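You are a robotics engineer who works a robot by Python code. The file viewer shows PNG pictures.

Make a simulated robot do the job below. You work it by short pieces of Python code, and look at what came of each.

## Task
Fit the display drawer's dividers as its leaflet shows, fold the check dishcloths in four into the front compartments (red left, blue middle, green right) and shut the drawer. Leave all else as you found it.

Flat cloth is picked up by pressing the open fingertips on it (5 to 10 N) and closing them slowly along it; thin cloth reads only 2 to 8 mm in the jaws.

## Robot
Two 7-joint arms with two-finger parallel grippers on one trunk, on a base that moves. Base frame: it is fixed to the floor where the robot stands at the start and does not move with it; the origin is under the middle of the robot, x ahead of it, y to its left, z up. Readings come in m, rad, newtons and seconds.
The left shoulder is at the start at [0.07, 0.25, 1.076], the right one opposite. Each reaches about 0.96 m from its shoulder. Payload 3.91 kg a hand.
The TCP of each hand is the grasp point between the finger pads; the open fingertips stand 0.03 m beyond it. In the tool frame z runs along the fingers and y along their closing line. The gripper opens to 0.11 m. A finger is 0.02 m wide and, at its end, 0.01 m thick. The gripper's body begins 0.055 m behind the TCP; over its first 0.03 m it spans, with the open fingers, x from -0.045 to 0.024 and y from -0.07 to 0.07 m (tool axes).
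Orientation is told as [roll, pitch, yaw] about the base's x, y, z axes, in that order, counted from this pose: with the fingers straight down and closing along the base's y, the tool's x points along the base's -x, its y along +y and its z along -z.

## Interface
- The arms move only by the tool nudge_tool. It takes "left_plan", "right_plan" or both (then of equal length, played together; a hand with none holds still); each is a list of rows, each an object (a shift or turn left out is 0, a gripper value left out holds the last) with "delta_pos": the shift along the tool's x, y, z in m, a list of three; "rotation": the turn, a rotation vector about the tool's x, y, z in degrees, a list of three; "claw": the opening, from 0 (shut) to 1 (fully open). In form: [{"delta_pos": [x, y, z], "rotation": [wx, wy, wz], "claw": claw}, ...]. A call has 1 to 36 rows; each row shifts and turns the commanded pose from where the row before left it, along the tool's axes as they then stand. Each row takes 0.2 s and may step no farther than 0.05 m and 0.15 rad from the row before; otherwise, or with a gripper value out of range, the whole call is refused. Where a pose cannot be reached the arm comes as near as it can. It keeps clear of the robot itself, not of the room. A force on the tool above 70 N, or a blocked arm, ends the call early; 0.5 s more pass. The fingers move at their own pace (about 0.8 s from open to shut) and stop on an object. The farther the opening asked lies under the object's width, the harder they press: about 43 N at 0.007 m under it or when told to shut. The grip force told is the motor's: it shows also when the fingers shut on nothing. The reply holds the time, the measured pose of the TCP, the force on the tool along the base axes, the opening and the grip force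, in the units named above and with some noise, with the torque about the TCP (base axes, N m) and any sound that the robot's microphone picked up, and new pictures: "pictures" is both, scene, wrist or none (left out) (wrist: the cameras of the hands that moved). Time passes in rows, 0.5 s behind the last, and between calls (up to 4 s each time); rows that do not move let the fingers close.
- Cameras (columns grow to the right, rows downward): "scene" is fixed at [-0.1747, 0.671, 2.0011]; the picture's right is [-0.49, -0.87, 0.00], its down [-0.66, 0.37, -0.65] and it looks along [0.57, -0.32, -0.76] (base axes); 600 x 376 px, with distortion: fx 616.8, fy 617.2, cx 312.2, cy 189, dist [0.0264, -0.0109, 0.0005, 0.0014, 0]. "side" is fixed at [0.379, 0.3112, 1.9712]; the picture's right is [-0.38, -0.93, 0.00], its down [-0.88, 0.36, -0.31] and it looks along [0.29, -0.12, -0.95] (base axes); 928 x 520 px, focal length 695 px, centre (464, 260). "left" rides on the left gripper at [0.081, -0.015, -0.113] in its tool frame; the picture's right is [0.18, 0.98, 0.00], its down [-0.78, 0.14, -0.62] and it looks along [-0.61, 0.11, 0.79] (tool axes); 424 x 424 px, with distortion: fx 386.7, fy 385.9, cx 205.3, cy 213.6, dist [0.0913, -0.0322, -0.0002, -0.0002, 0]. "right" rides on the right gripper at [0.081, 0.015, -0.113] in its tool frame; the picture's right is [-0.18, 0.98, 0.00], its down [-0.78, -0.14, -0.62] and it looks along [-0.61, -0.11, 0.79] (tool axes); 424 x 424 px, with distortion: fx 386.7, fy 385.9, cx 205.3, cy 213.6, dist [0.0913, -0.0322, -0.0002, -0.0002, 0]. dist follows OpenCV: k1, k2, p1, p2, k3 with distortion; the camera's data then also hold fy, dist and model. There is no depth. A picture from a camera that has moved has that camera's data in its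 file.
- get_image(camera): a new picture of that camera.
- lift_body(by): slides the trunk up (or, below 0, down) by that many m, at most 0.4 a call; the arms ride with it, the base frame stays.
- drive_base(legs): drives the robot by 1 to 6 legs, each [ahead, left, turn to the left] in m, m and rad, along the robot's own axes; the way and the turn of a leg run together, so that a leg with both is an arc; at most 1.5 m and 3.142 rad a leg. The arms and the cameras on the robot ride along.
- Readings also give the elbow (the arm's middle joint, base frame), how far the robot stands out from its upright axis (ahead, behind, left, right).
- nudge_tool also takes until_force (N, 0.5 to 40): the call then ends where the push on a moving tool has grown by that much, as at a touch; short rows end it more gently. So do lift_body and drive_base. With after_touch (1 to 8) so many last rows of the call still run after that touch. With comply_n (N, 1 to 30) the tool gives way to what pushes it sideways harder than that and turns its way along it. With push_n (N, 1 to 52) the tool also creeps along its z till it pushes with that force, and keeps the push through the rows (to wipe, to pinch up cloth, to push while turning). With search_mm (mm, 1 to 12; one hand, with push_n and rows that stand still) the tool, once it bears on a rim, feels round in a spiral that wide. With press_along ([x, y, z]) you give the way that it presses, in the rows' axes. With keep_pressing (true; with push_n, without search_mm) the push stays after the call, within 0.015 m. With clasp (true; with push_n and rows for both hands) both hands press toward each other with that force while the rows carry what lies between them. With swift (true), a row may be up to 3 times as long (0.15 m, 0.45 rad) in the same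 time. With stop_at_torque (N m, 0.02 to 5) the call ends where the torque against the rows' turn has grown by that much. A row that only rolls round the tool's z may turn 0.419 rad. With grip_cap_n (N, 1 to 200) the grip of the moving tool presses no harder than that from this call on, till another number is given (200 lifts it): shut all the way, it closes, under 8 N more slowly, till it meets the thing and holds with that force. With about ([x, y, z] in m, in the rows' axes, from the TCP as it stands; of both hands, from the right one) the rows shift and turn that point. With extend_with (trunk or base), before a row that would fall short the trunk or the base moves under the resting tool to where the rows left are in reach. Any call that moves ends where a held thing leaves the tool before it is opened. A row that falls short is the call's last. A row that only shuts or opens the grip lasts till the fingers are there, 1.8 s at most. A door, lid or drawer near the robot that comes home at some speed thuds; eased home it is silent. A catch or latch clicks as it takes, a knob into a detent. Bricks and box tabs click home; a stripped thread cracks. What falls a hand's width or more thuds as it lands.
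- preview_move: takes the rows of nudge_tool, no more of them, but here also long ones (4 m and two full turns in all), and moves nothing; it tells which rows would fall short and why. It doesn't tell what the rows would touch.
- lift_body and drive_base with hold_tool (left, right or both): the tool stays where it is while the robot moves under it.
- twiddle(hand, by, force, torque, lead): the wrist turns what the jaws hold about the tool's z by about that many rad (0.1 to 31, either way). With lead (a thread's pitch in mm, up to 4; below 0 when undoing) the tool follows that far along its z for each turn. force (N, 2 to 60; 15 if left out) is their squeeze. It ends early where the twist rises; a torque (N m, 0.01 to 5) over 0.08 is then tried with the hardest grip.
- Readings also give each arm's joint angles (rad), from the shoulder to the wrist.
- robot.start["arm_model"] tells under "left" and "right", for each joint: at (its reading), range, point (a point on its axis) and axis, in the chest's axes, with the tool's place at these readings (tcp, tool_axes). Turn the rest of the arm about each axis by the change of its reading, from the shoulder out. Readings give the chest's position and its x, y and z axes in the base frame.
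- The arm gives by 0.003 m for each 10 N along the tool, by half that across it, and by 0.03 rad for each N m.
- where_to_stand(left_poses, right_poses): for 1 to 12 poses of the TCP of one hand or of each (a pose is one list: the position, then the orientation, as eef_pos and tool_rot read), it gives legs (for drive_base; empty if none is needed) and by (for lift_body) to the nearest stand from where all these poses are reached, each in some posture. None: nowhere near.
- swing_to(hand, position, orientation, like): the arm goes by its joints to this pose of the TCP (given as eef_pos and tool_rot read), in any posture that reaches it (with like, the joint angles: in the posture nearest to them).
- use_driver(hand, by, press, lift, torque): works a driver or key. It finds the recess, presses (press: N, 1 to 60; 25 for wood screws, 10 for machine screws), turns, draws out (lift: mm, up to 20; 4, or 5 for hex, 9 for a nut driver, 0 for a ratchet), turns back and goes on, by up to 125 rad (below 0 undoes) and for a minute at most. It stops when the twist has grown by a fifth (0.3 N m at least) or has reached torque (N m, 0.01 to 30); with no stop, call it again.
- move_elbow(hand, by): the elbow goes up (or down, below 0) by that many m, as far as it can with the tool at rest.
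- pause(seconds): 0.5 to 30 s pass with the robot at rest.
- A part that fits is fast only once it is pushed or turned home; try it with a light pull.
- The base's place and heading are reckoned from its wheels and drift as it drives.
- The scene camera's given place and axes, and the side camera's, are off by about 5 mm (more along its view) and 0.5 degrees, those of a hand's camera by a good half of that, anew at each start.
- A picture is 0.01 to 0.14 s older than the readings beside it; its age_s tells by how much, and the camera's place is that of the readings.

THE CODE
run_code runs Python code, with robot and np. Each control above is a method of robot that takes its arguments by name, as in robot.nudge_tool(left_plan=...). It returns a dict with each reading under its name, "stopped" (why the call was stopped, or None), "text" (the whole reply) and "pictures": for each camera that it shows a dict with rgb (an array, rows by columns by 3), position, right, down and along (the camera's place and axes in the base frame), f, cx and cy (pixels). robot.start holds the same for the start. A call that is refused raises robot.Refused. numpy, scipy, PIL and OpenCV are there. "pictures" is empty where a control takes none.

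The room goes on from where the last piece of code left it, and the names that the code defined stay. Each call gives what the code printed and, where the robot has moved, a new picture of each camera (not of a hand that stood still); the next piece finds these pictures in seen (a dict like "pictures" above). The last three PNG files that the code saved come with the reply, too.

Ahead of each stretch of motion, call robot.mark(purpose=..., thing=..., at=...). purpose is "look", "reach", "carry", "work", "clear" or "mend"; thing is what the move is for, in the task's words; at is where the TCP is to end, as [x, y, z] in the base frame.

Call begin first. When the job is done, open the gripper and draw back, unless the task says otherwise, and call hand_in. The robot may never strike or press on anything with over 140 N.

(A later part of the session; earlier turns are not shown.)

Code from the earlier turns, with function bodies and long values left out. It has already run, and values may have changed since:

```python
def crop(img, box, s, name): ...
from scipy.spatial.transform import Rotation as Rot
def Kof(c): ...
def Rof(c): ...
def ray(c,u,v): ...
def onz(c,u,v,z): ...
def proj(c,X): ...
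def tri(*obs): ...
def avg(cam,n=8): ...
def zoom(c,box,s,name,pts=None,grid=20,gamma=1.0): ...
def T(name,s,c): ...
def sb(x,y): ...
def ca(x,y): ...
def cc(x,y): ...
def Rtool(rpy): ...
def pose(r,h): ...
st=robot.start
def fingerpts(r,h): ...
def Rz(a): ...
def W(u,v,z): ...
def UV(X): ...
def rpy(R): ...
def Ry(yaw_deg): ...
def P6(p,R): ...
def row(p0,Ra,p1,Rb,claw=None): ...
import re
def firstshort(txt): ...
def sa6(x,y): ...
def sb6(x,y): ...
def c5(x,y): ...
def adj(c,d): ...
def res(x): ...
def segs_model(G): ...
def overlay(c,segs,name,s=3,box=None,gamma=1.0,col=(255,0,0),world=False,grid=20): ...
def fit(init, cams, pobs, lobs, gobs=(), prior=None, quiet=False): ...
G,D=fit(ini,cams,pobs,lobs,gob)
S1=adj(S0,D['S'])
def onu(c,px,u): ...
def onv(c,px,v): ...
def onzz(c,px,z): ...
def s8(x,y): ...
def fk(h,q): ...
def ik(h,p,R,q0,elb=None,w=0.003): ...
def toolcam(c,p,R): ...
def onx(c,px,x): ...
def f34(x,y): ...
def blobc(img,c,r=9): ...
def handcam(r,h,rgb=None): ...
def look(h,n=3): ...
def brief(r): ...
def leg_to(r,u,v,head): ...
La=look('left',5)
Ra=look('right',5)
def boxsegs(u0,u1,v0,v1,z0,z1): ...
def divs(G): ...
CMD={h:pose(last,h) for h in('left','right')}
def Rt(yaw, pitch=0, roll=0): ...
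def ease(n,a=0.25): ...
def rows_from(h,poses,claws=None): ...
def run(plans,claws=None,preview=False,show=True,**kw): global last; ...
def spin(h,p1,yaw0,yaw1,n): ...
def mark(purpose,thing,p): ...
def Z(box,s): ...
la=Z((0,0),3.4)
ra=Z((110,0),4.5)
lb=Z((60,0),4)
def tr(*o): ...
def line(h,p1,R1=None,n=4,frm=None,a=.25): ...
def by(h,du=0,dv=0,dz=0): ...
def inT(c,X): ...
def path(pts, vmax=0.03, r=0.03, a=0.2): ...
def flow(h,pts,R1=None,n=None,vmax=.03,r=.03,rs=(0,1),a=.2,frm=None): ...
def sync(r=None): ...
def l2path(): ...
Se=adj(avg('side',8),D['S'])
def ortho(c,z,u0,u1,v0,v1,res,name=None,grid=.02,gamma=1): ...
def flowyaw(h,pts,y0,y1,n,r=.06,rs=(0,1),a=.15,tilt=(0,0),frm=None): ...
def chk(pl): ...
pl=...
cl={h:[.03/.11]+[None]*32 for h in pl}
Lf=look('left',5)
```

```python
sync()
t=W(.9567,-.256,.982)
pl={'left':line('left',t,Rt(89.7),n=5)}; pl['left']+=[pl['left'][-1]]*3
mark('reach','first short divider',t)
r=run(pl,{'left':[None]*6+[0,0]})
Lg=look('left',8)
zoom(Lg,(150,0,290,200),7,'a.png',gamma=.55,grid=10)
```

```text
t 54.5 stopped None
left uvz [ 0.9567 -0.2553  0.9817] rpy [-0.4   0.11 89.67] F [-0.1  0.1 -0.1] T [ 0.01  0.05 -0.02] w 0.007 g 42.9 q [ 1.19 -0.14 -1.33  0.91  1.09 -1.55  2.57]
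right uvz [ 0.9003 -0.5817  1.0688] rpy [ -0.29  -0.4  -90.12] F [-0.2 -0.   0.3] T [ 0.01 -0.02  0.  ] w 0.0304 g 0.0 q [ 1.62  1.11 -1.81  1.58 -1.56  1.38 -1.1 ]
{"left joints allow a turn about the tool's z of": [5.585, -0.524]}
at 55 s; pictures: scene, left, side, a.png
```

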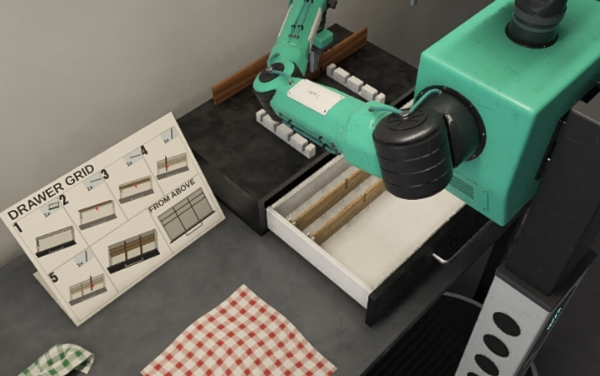

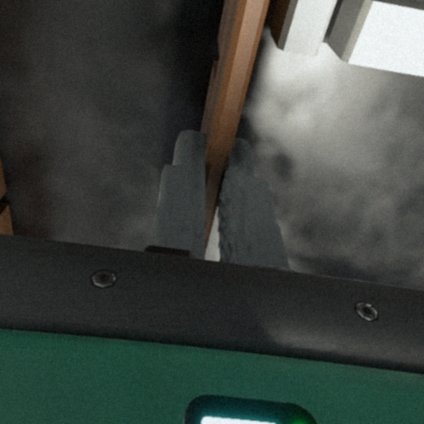

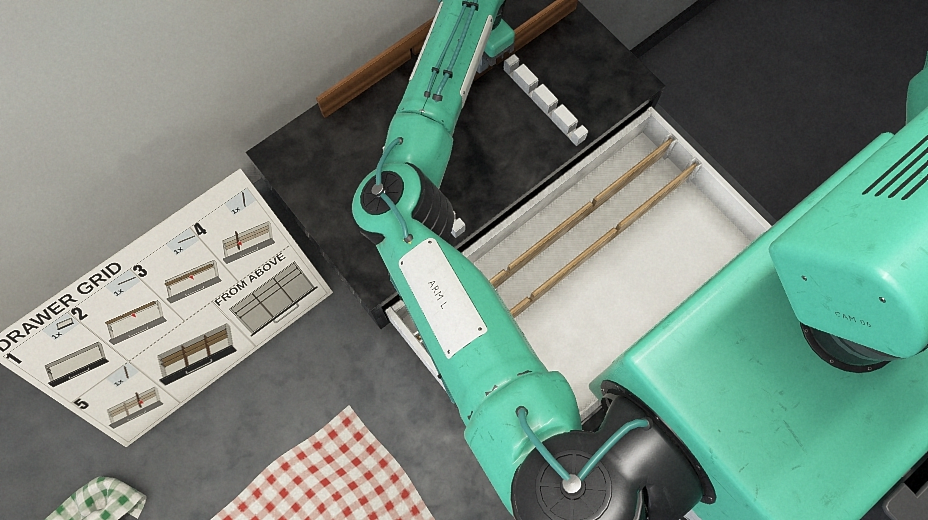

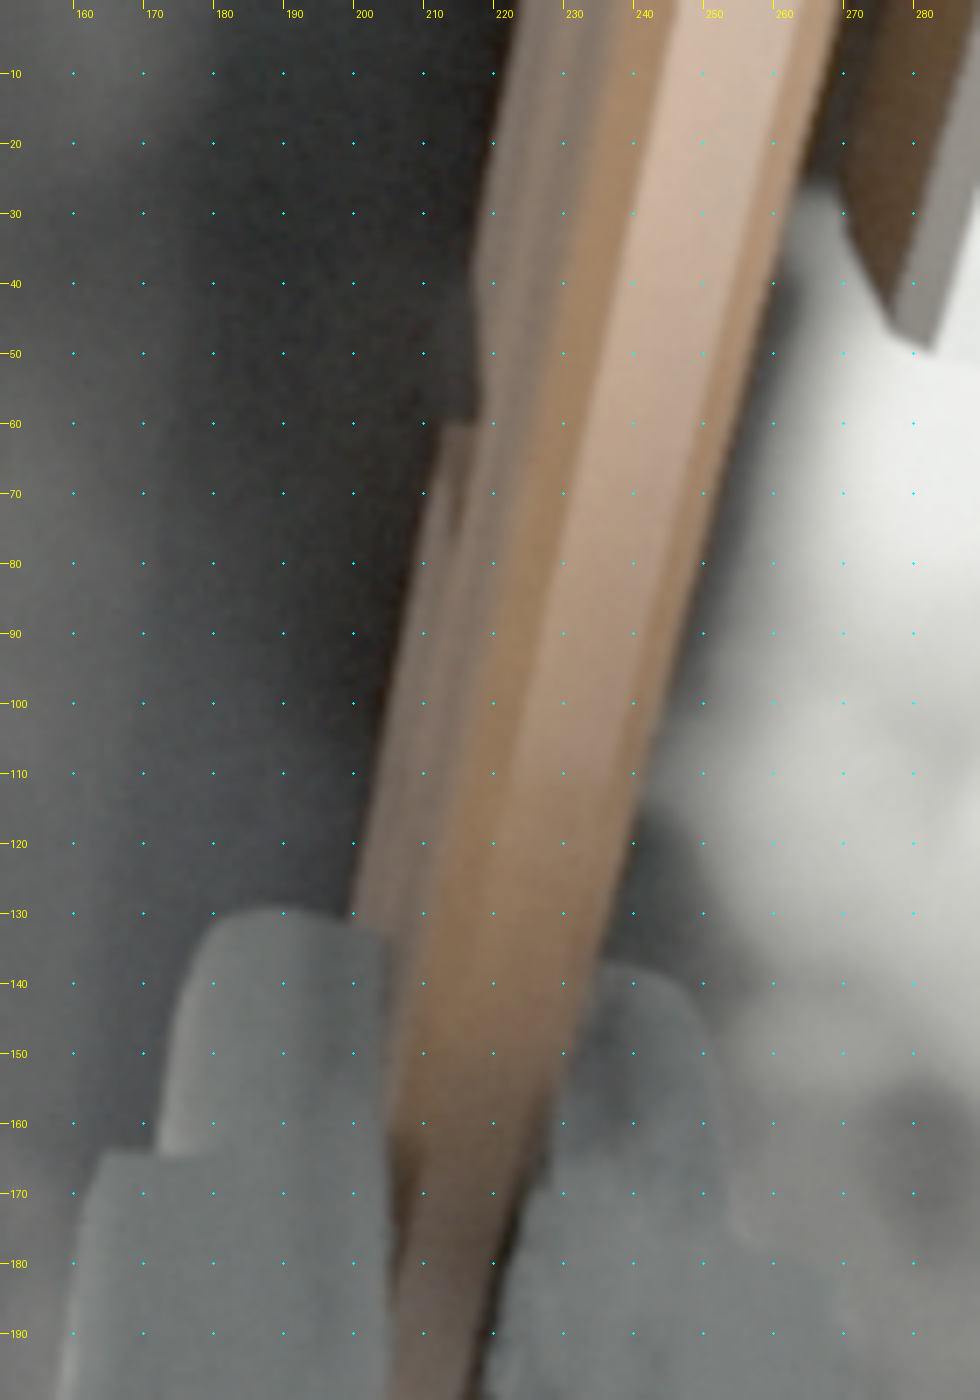

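```python
z1=Z((170,0),7); z2=Z((150,0),7)
X,e=tri((Lf,*z1(340,222)),(Lg,*z2(445,425))); print(UV(X),inT(Lg,X),e)
for z in (.918,.921): print([inT(Lg,onz(Lg,*z2(*p),z)) for p in[(445,425),(473,275)]])
sync()
t=W(.640,-.078,.953)
pl={'left':flowyaw('left',[by('left',0,0,.075),W(.78,-.17,1.05),t+[0,0,.06],t],89.7,-.25,26,r=.035,rs=(.12,.8),a=.15)}
chk(pl); rr=run({'left':pl['left']+line('left',t-[0,0,.085],n=4,frm=pl['left'][-1])},preview=True)
if 'every row' in rr['text']:
    mark('carry','first short divider',t)
    r=run(pl)
    Lh=look('left',8); Sh=adj(avg('side',8),D['S'])
    zoom(Lh,(100,0,350,250),5,'a.png',gamma=.8,grid=10)
    _=ortho(Sh,.89,.38,.78,-.2,.04,.0003,'b.png',grid=.02)
```

```text
[ 0.9604 -0.2796  0.9095] [ 0.0247 -0.0027  0.072 ] [0.0004, 0.0004]
[array([ 0.0272, -0.0037,  0.0635]), array([ 0.0359, -0.0037,  0.0635])]
[array([ 0.0281, -0.0039,  0.0605]), array([ 0.0366, -0.0039,  0.0605])]
left 26 max step 0.0214 5.92 (8.59)
every row is in reach
t 60.2 stopped None
left uvz [ 0.6393 -0.0779  0.9542] rpy [0.11 0.11 0.  ] F [ 0.4 -0.2 -0.8] T [ 0.04 -0.02 -0.01] w 0.007 g 42.6 q [ 1.05  0.48 -1.65  2.21  1.01 -1.6   1.75]
right uvz [ 0.9003 -0.5816  1.0688] rpy [ -0.29  -0.4  -90.12] F [ 0.3 -0.2 -0.1] T [0.03 0.03 0.  ] w 0.0304 g 0.0 q [ 1.62  1.11 -1.81  1.58 -1.56  1.38 -1.1 ]
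{"left joints allow a turn about the tool's z of": [5.236, -1.571]}
at 60 s; pictures: scene, left, side, a.png, b.png
```

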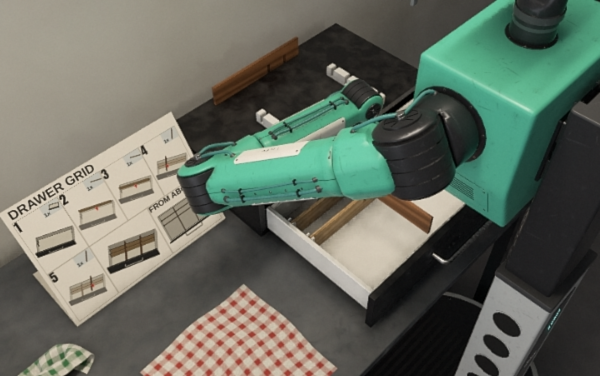

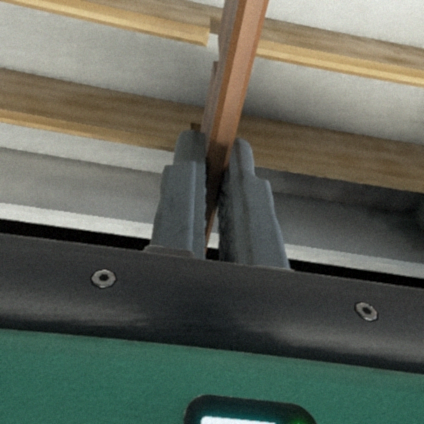

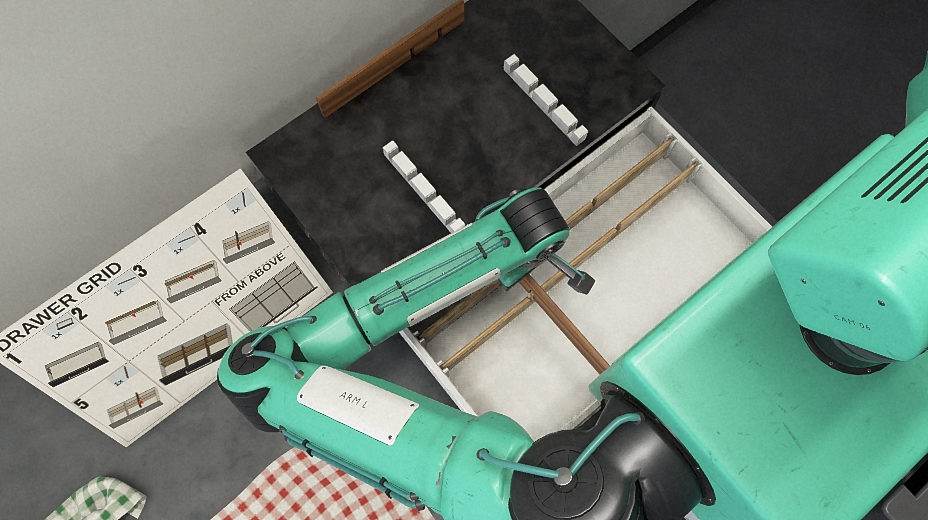

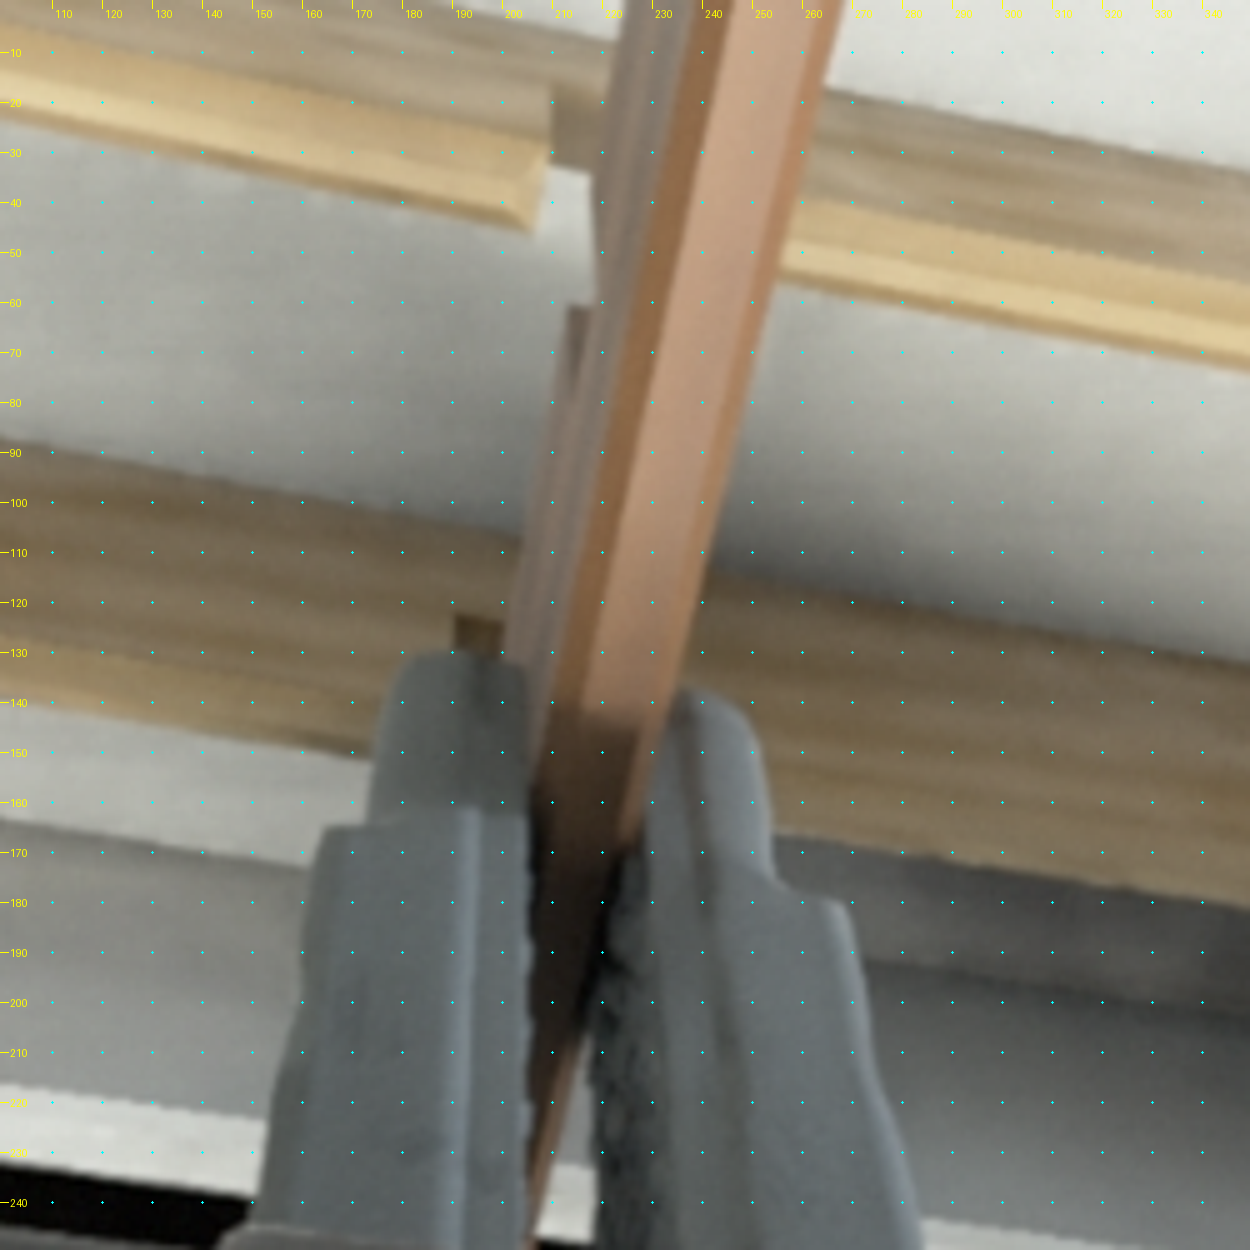

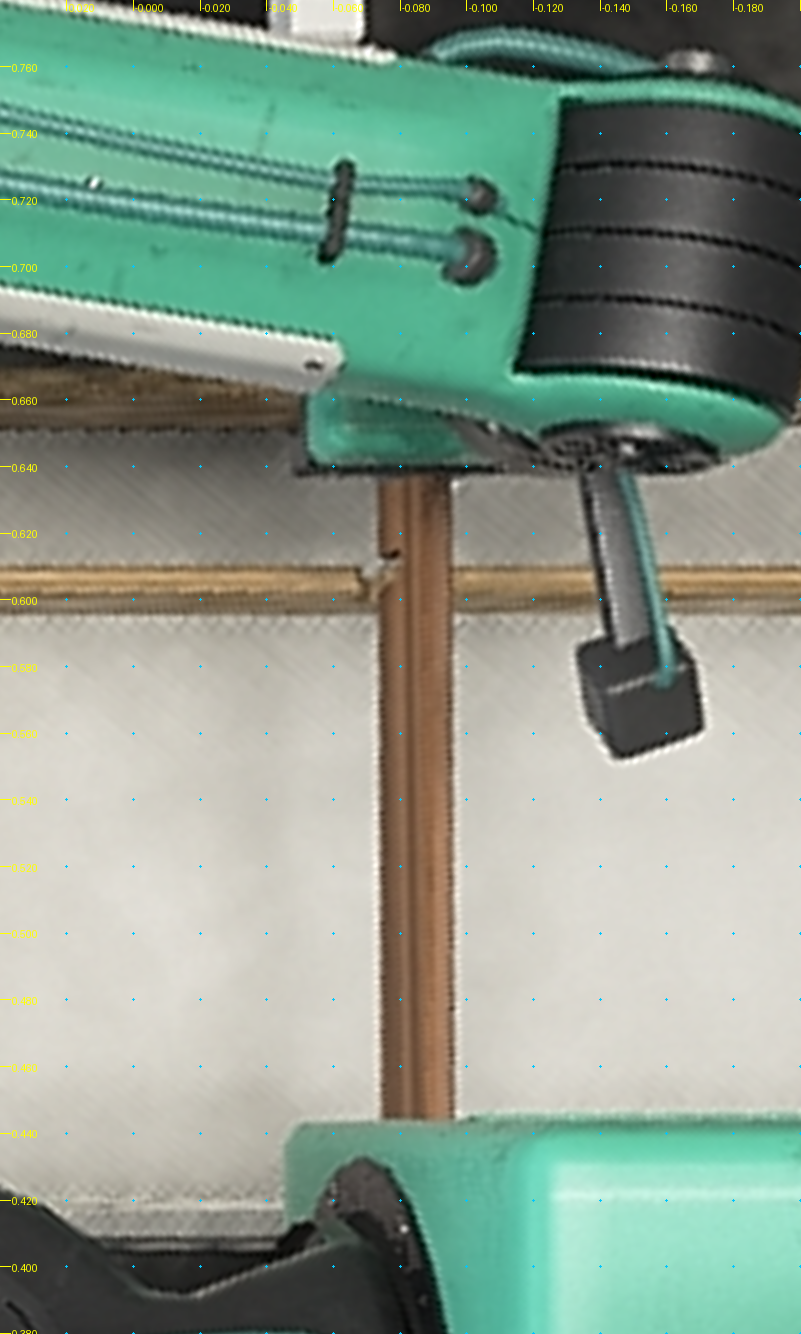

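```python
z3=Z((100,0),5)
for z in(.865,.868):
    print(z,'front notch top',[onzz(Lh,z3(*p),z) for p in[(548,150),(535,231)]],'back edge',[onzz(Lh,z3(*p),z) for p in[(2,110),(1248,372)]])
for z in(.870,.873): print(z,'ridge',[onzz(Lh,z3(*p),z) for p in[(2,85),(500,205),(800,258),(1248,350)]])
print('floor edges',[onzz(Lh,z3(*p),.807) for p in[(490,8),(1248,172),(2,437),(1248,662),(2,820),(1248,1020)]])
print('notch bottoms',onu(Lh,z3(552,82),.606),onu(Lh,z3(455,615),.666), onzz(Lh,z3(552,82),.838),onzz(Lh,z3(455,615),.838))
print('wall top',[onzz(Lh,z3(*p),.873) for p in[(2,1083),(1100,1237)]])
for dz in (.0605,.0635,.067): print(dz,[onzz(Lh,z3(*p),Lh['p'][2]-dz) for p in[(568,307),(590,190),(619,2),(500,660)]])
```

```text
0.865 front notch top [array([ 0.6066, -0.084 ,  0.865 ]), array([ 0.6138, -0.0839,  0.865 ])] back edge [array([ 0.6127, -0.1345,  0.865 ]), array([ 0.6148, -0.0105,  0.865 ])]
0.868 front notch top [array([ 0.6059, -0.0841,  0.868 ]), array([ 0.613, -0.084,  0.868])] back edge [array([ 0.612 , -0.1339,  0.868 ]), array([ 0.614 , -0.0118,  0.868 ])]
0.87 ridge [array([ 0.6094, -0.1335,  0.87  ]), array([ 0.6109, -0.0878,  0.87  ]), array([ 0.6105, -0.0588,  0.87  ]), array([ 0.6115, -0.0135,  0.87  ])]
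0.873 ridge [array([ 0.6087, -0.1329,  0.873 ]), array([ 0.6101, -0.0879,  0.873 ]), array([ 0.6097, -0.0594,  0.873 ]), array([ 0.6108, -0.0147,  0.873 ])]
floor edges [array([ 0.606 , -0.0904,  0.807 ]), array([0.6076, 0.0037, 0.807 ]), array([ 0.667 , -0.1462,  0.807 ]), array([0.6685, 0.0305, 0.807 ]), array([ 0.7265, -0.1458,  0.807 ]), array([0.7289, 0.0565, 0.807 ])]
notch bottoms [ 0.606  -0.0834  0.839 ] [ 0.666  -0.0844  0.8394] [ 0.6062 -0.0834  0.838 ] [ 0.6666 -0.0843  0.838 ]
wall top [array([ 0.7233, -0.1322,  0.873 ]), array([0.724 , 0.0133, 0.873 ])]
0.0605 [array([ 0.6118, -0.0815,  0.8936]), array([ 0.6026, -0.0815,  0.8936]), array([ 0.5892, -0.0819,  0.8936]), array([ 0.6449, -0.0818,  0.8936])]
0.0635 [array([ 0.6127, -0.0813,  0.8906]), array([ 0.6033, -0.0812,  0.8906]), array([ 0.5896, -0.0817,  0.8906]), array([ 0.6463, -0.0815,  0.8906])]
0.067 [array([ 0.6137, -0.081 ,  0.8871]), array([ 0.6041, -0.081 ,  0.8871]), array([ 0.5902, -0.0814,  0.8871]), array([ 0.648 , -0.0813,  0.8871])]
at 60 s; pictures: none, as the robot has not moved
```

```python
sync()
a=line('left',by('left',.002,-.0019,-.009),Rt(-.5),n=3); b=line('left',by('left',.002,-.0019,-.095),n=16,frm=a[-1],a=.01)
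mark('work','first short divider',by('left',.002,-.0019,-.083))
r=run({'left':a+b},until_force=15)
```

```text
t 64.7 stopped stopped in row 19 (left hand): the force on the tool changed by as much as was asked; the commanded pose now lies on the row's line, as far along as the tool got
left uvz [ 0.6415 -0.0806  0.8743] rpy [-0.17  0.4  -0.63] F [1.3 0.  1.7] T [-0.    0.21 -0.01] w 0.007 g 43.0 q [ 0.96  0.47 -1.74  2.07  0.87 -1.46  1.68]
right uvz [ 0.9002 -0.5813  1.0689] rpy [ -0.29  -0.4  -90.12] F [ 0.  -0.3 -0.2] T [0.03 0.01 0.  ] w 0.0304 g 0.0 q [ 1.62  1.1  -1.81  1.58 -1.56  1.38 -1.1 ]
{"left joints allow a turn about the tool's z of": [5.236, -2.618], 'stopped in row 19 (left hand)': "the force on the tool changed by as much as was asked; the commanded pose now lies on the row's line, as far along as the tool got"}
at 65 s; pictures: scene, left, side
```

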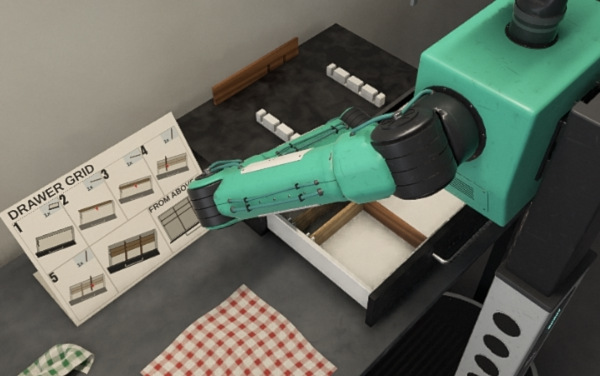

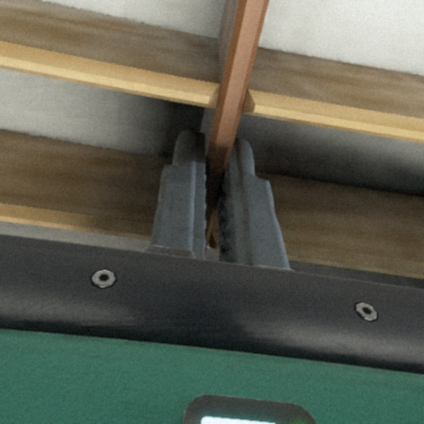

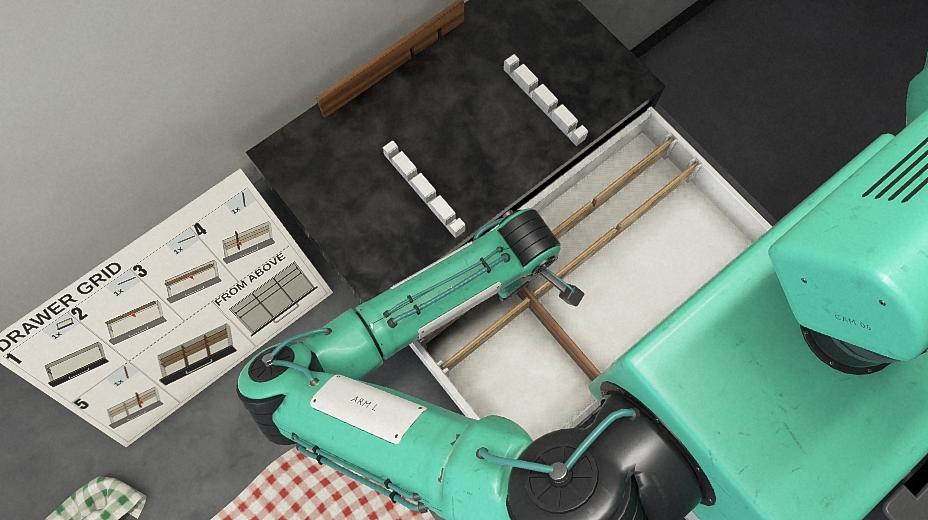

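```python
mark('work','first short divider',by('left',0,0,-.002))
r=run({'left':line('left',by('left',0,0,-.02),n=8,a=.01)},until_force=35); print([l for l in r['text'].split('\n') if re.search('sound|click|hear|micro',l)])
Li=look('left',8); zoom(Li,(170,40,310,160),9,'a.png',gamma=.8,grid=10)
```

```text
t 66.6 stopped stopped in row 7 (left hand): the force on the tool changed by as much as was asked; the commanded pose now lies on the row's line, as far along as the tool got
left uvz [ 0.6416 -0.0807  0.8734] rpy [-0.23  0.11 -0.63] F [ 0.3 -0.1 -0.8] T [ 0.01 -0.03  0.  ] w 0.007 g 42.7 q [ 0.95  0.47 -1.74  2.07  0.86 -1.47  1.68]
right uvz [ 0.9003 -0.5816  1.0691] rpy [ -0.29  -0.4  -90.12] F [ 0.2 -0.2  0.1] T [0.03 0.02 0.  ] w 0.0304 g 0.1 q [ 1.62  1.11 -1.81  1.58 -1.56  1.38 -1.1 ]
{"left joints allow a turn about the tool's z of": [5.236, -2.618], 'stopped in row 7 (left hand)': "the force on the tool changed by as much as was asked; the commanded pose now lies on the row's line, as far along as the tool got"}
[]
at 67 s; pictures: scene, side, a.png
```

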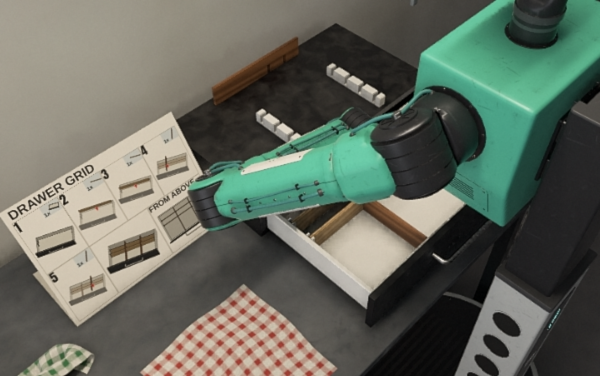

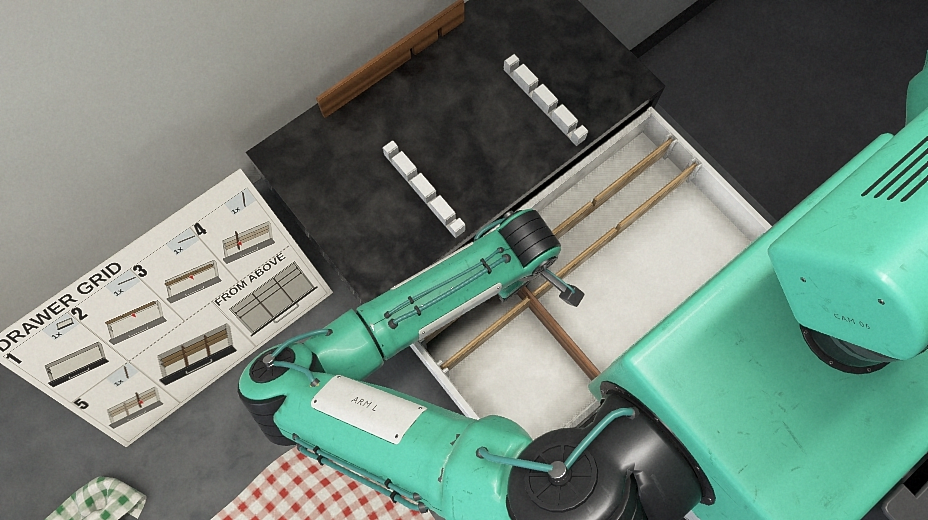

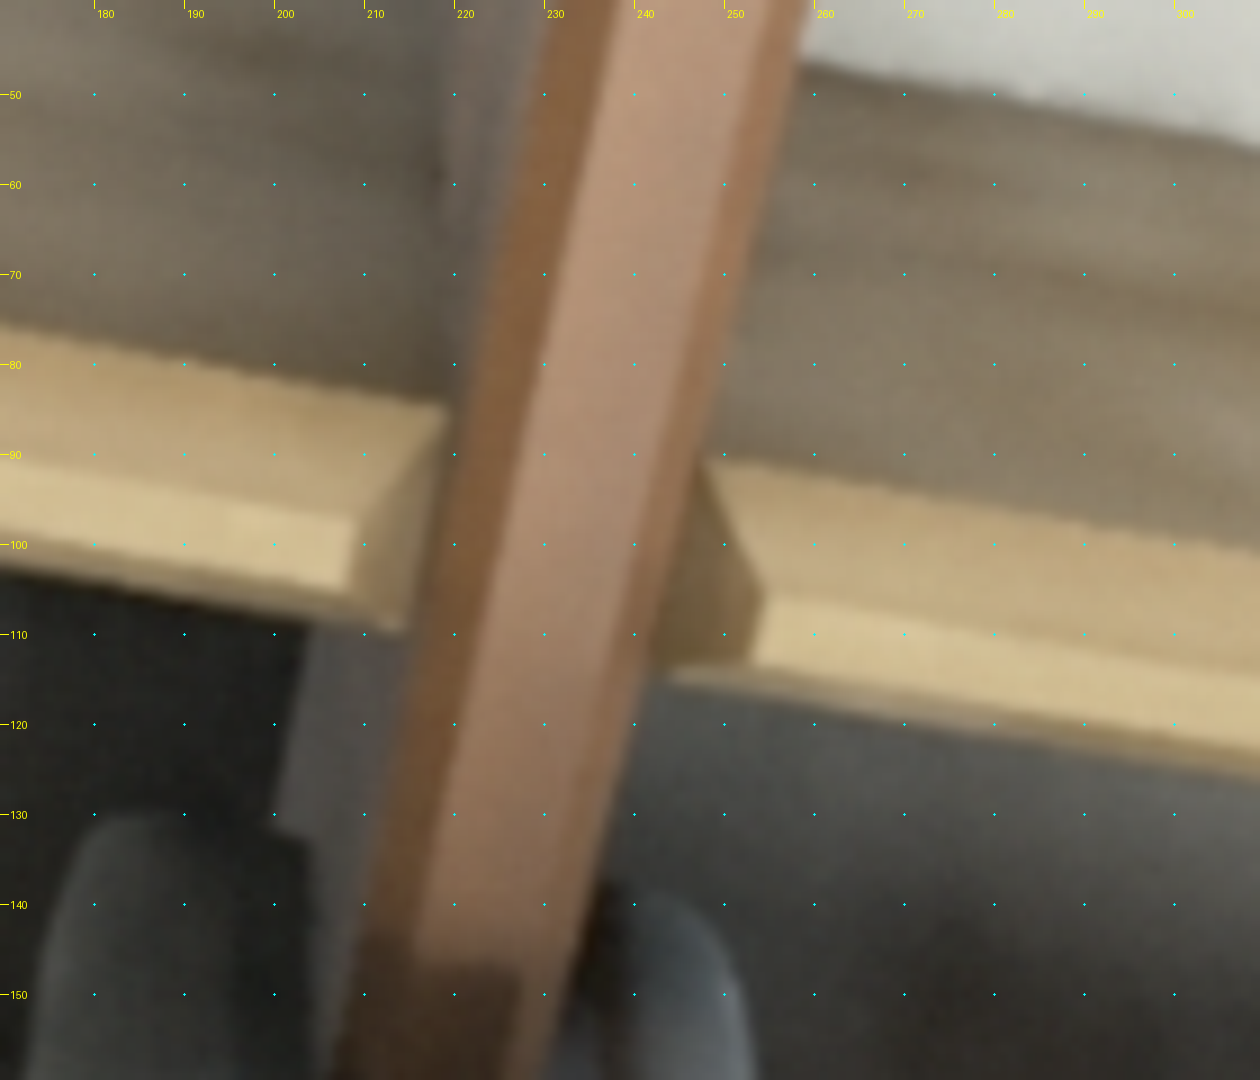

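```python
print('table back',onzz(La,la(1040,325),.778),'floor/baseboard',onzz(La,la(1020,452),0))
for z in(.06,.08,.1): print(z,onzz(La,la(1020,508),z))
Rz_=look('right',5); zoom(Rz_,(260,0,360,260),4,'a.png',gamma=.5,grid=10)
print(onzz(Rz_,(301,100),0),onzz(Rz_,(310,100),.08))
z4=Z((0,0),6)
print('D2 notches (left frame)',[onzz(Lf,z4(*p),.919) for p in[(181,275),(193,385),(243,870),(252,940),(153,2),(290,1430)]])
print('D2 in right frame',onzz(Ra,ra(980,608),.92),onzz(Ra,ra(1255,565),.92))
# width of the gripper's body, from the first side picture
p,R=pose(st,'right')
for px in[(745,148),(761,163),(751,130),(768,156)]:
    X=onz(S1,*px,p[2]+.06); print(px,R.T@(X-p))
```

```text
table back [1.0423 0.2123 0.778 ] floor/baseboard [1.4251 0.4939 0.    ]
0.06 [1.4575 0.4929 0.06  ]
0.08 [1.4479 0.4856 0.08  ]
0.1 [1.4383 0.4782 0.1   ]
[ 1.1195 -1.0259  0.    ] [ 1.1312 -0.9949  0.08  ]
D2 notches (left frame) [array([ 1.0578, -0.2555,  0.919 ]), array([ 1.0578, -0.246 ,  0.919 ]), array([ 1.0578, -0.1958,  0.919 ]), array([ 1.0576, -0.1873,  0.919 ]), array([ 1.0576, -0.277 ,  0.919 ]), array([ 1.0583, -0.115 ,  0.919 ])]
D2 in right frame [ 1.0624 -0.3098  0.92  ] [ 1.0629 -0.249   0.92  ]
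(745, 148) [-0.0054  0.0658 -0.0601]
(761, 163) [ 0.0235  0.0565 -0.0601]
(751, 130) [-0.027   0.044  -0.0601]
(768, 156) [ 0.0177  0.0421 -0.0601]
at 67 s; pictures: a.png
```

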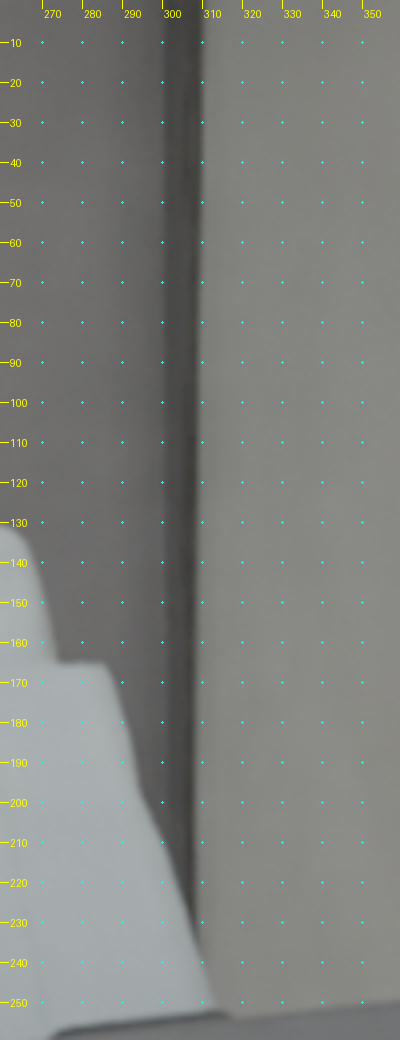

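```python
sync()
pl={'left':[CMD['left']]*2+flowyaw('left',[by('left',0,0,.12),W(.64,.15,1.10),W(.60,.50,1.15)],0,90,24,rs=(.1,1),a=.2,tilt=(-20,0)),
    'right':[CMD['right']]*6+flow('right',[W(.99,-.33,1.05),W(1.058,-.219,1.03)],R1=Rt(-90.2),n=20,r=.1)}
cl={'left':[.03/.11]+[None]*25}
chk(pl); rr=run(pl,cl,preview=True)
if 'every row' in rr['text']:
    mark('reach','second short divider',pl['right'][-1][0])
    r=run(pl,cl)
    Rf=look('right',6); Lk=look('left',6)
    zoom(Rf,(60,0,360,280),4.5,'a.png',gamma=.7); zoom(Lk,(0,0,424,300),3,'b.png',gamma=.8)
```

```text
left 26 max step 0.0367 5.29 (8.59)
right 26 max step 0.0245 0.03 (8.59)
left hand would fall short: row 12, 13, 14, 15 (row 12: joint 4 at its end (1 is at the shoulder); short by 0.026 m and 0.07 rad; another posture of the arm reaches the last pose; with extend_with the robot looks for a place from which the rows are in reach)
at 67 s; pictures: scene, side
```

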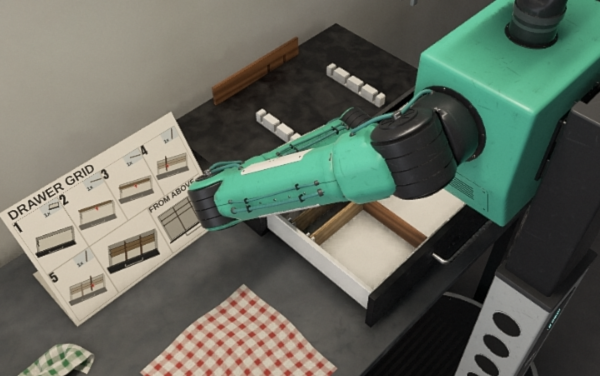

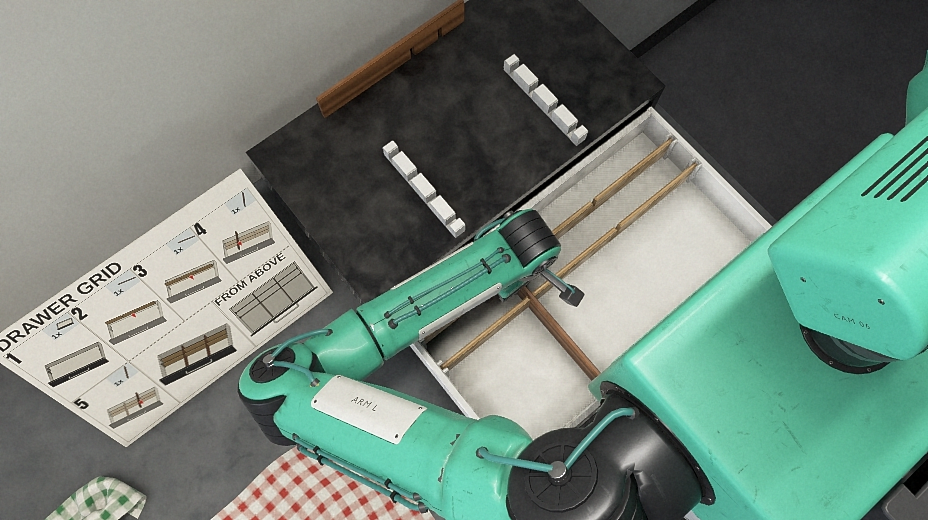

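```python
pl['left']=[CMD['left']]*2+flowyaw('left',[by('left',0,0,.11),W(.71,.15,1.06),W(.62,.50,1.15)],0,90,24,rs=(.1,1),a=.2,tilt=(-20,0))
chk(pl); rr=run(pl,cl,preview=True)
if 'every row' in rr['text']:
    mark('reach','second short divider',pl['right'][-1][0])
    r=run(pl,cl)
    Rf=look('right',6); Lk=look('left',6)
    zoom(Rf,(60,0,360,280),4.5,'a.png',gamma=.7); zoom(Lk,(0,0,424,300),3,'b.png',gamma=.8)
```

```text
left 26 max step 0.0368 5.29 (8.59)
right 26 max step 0.0245 0.03 (8.59)
every row is in reach
t 73.4 stopped None
left uvz [0.6196 0.4992 1.1508] rpy [ -0.11 -20.11  89.96] F [0.4 0.1 0.2] T [-0.02  0.05  0.02] w 0.0301 g 0.0 q [ 1.24  1.93 -1.34  2.18  1.28 -1.54  1.86]
right uvz [ 1.0571 -0.2176  1.029 ] rpy [ -0.11  -0.29 -90.12] F [ 0.2 -0.3 -0.1] T [0.03 0.04 0.01] w 0.0304 g 0.1 q [ 1.49  0.2  -1.76  0.89 -1.51  1.36 -0.88]
{"left joints allow a turn about the tool's z of": [4.887, -1.047], "right joints allow a turn about the tool's z of": [3.84, -2.094]}
at 73 s; pictures: scene, right, left, side, a.png, b.png
```

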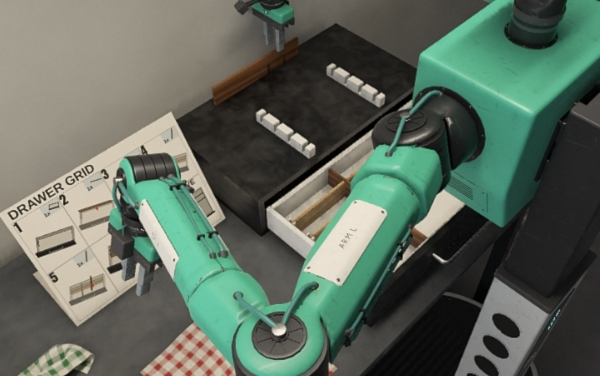

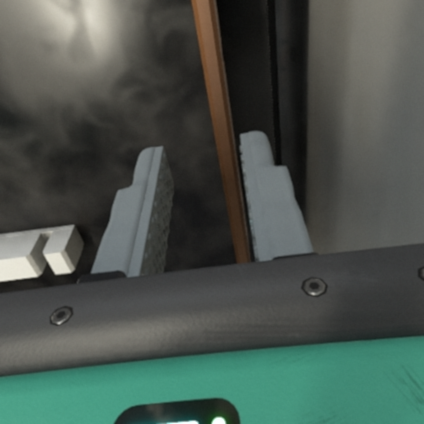

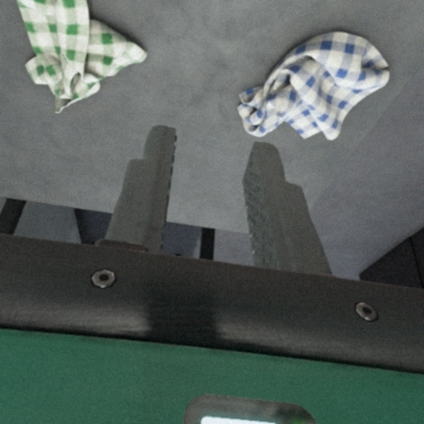

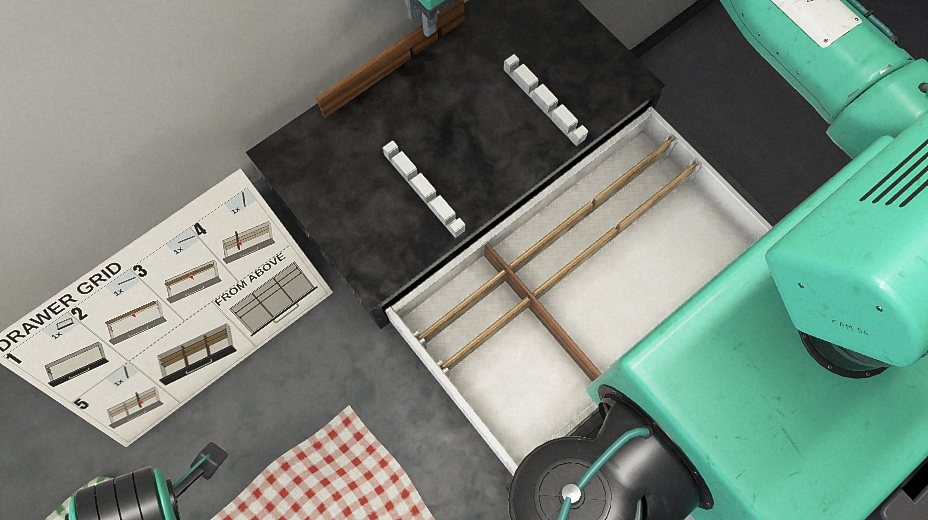

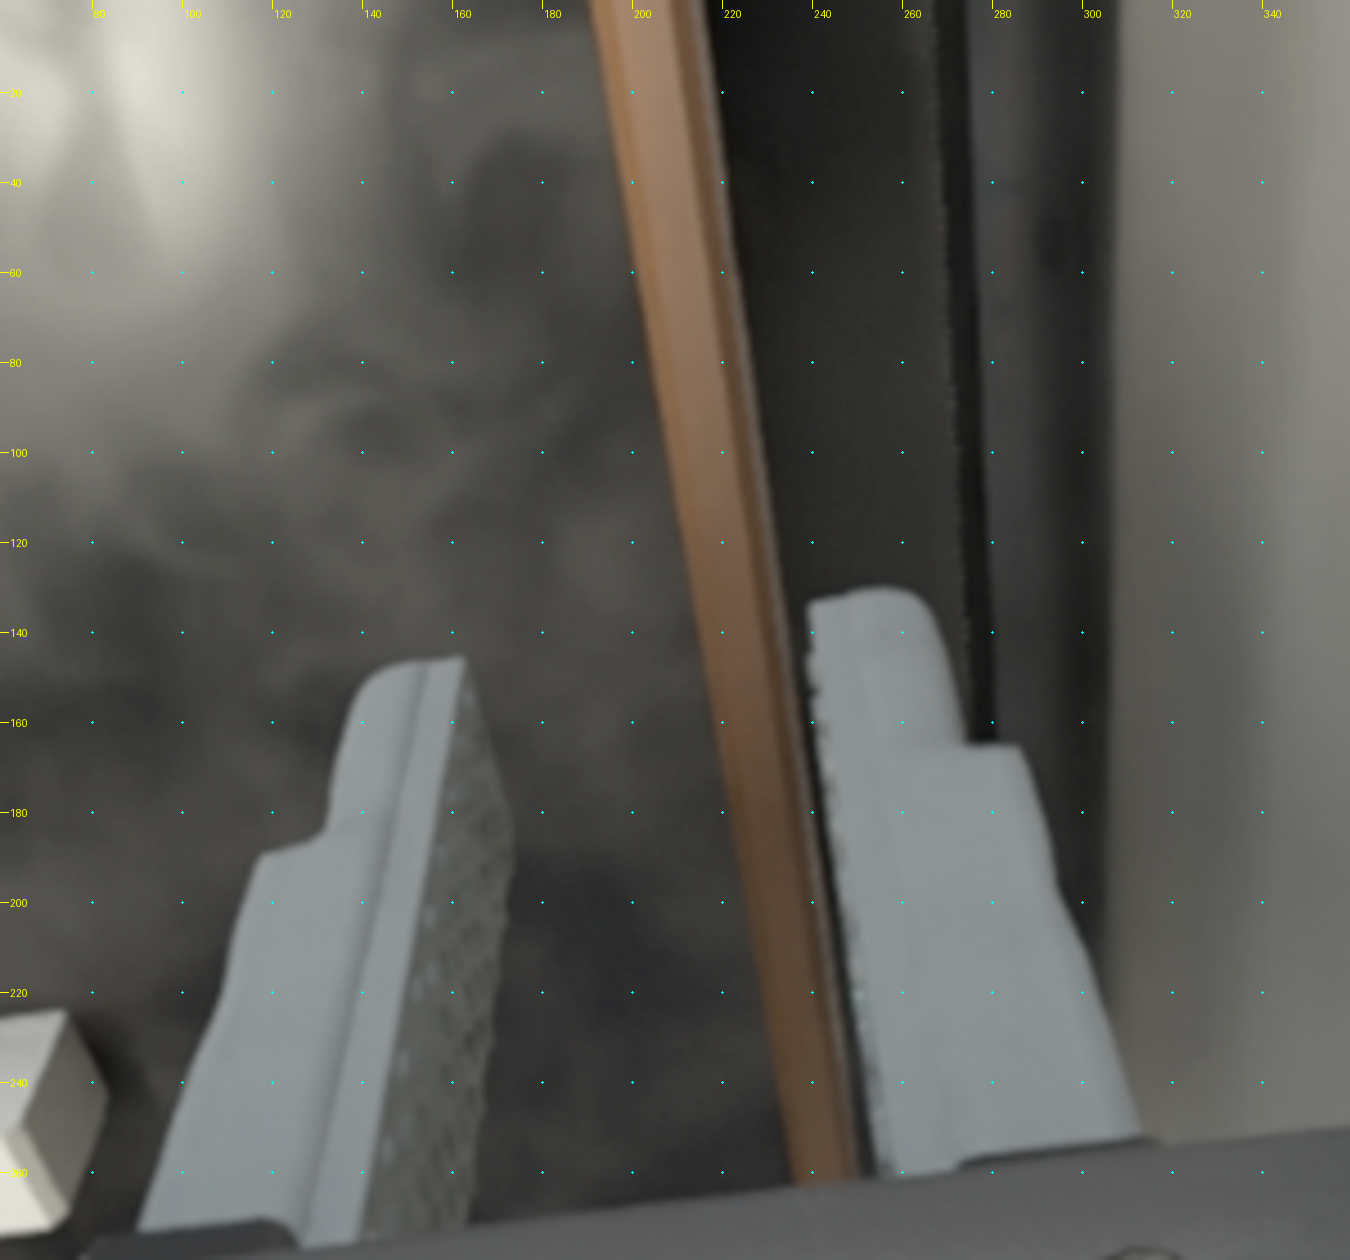

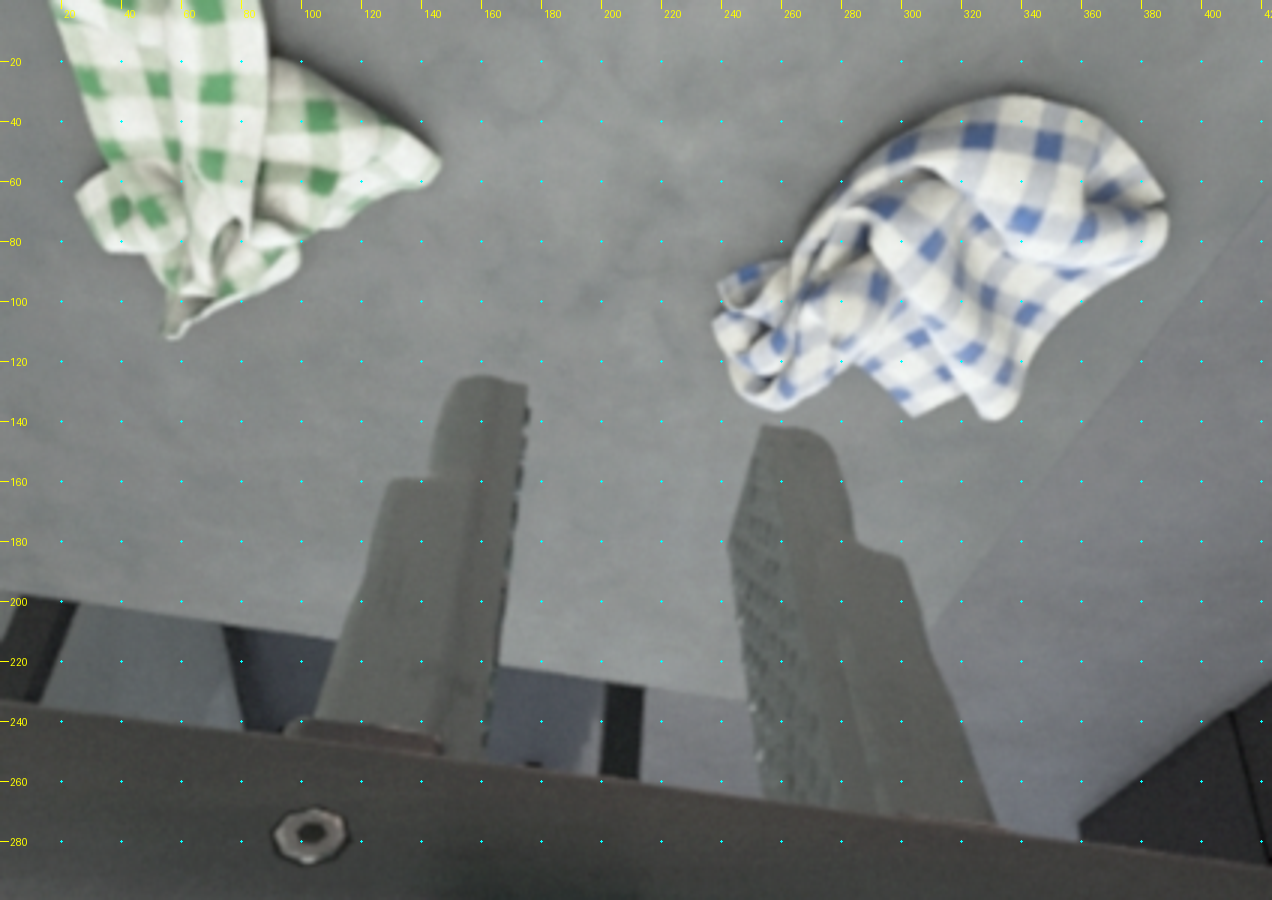

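```python
z5=Z((60,0),4.5)
print([onzz(Rf,z5(*p),.973) for p in[(591,2),(695,2),(795,1185),(855,1178)]])
print('baseboard top',onzz(Rf,z5(1117,20),.08),onzz(Rf,z5(1104,900),.08),'cab back',onzz(Rf,z5(937,20),.918))
print('comb end',onzz(Rf,z5(66,1012),.918),onzz(Rf,z5(107,1097),.918))
_=ortho(Lk,.785,.25,1.0,.55,1.55,.0008,'a.png',grid=.05)
```

```text
[array([ 1.0612, -0.164 ,  0.973 ]), array([ 1.0698, -0.1655,  0.973 ]), array([ 1.0611, -0.3083,  0.973 ]), array([ 1.0693, -0.3083,  0.973 ])]
baseboard top [ 1.2764 -0.3702  0.08  ] [ 1.2665 -0.9583  0.08  ] cab back [ 1.0955 -0.1816  0.918 ]
comb end [ 0.943  -0.3036  0.918 ] [ 0.9427 -0.323   0.918 ]
at 73 s; pictures: a.png
```

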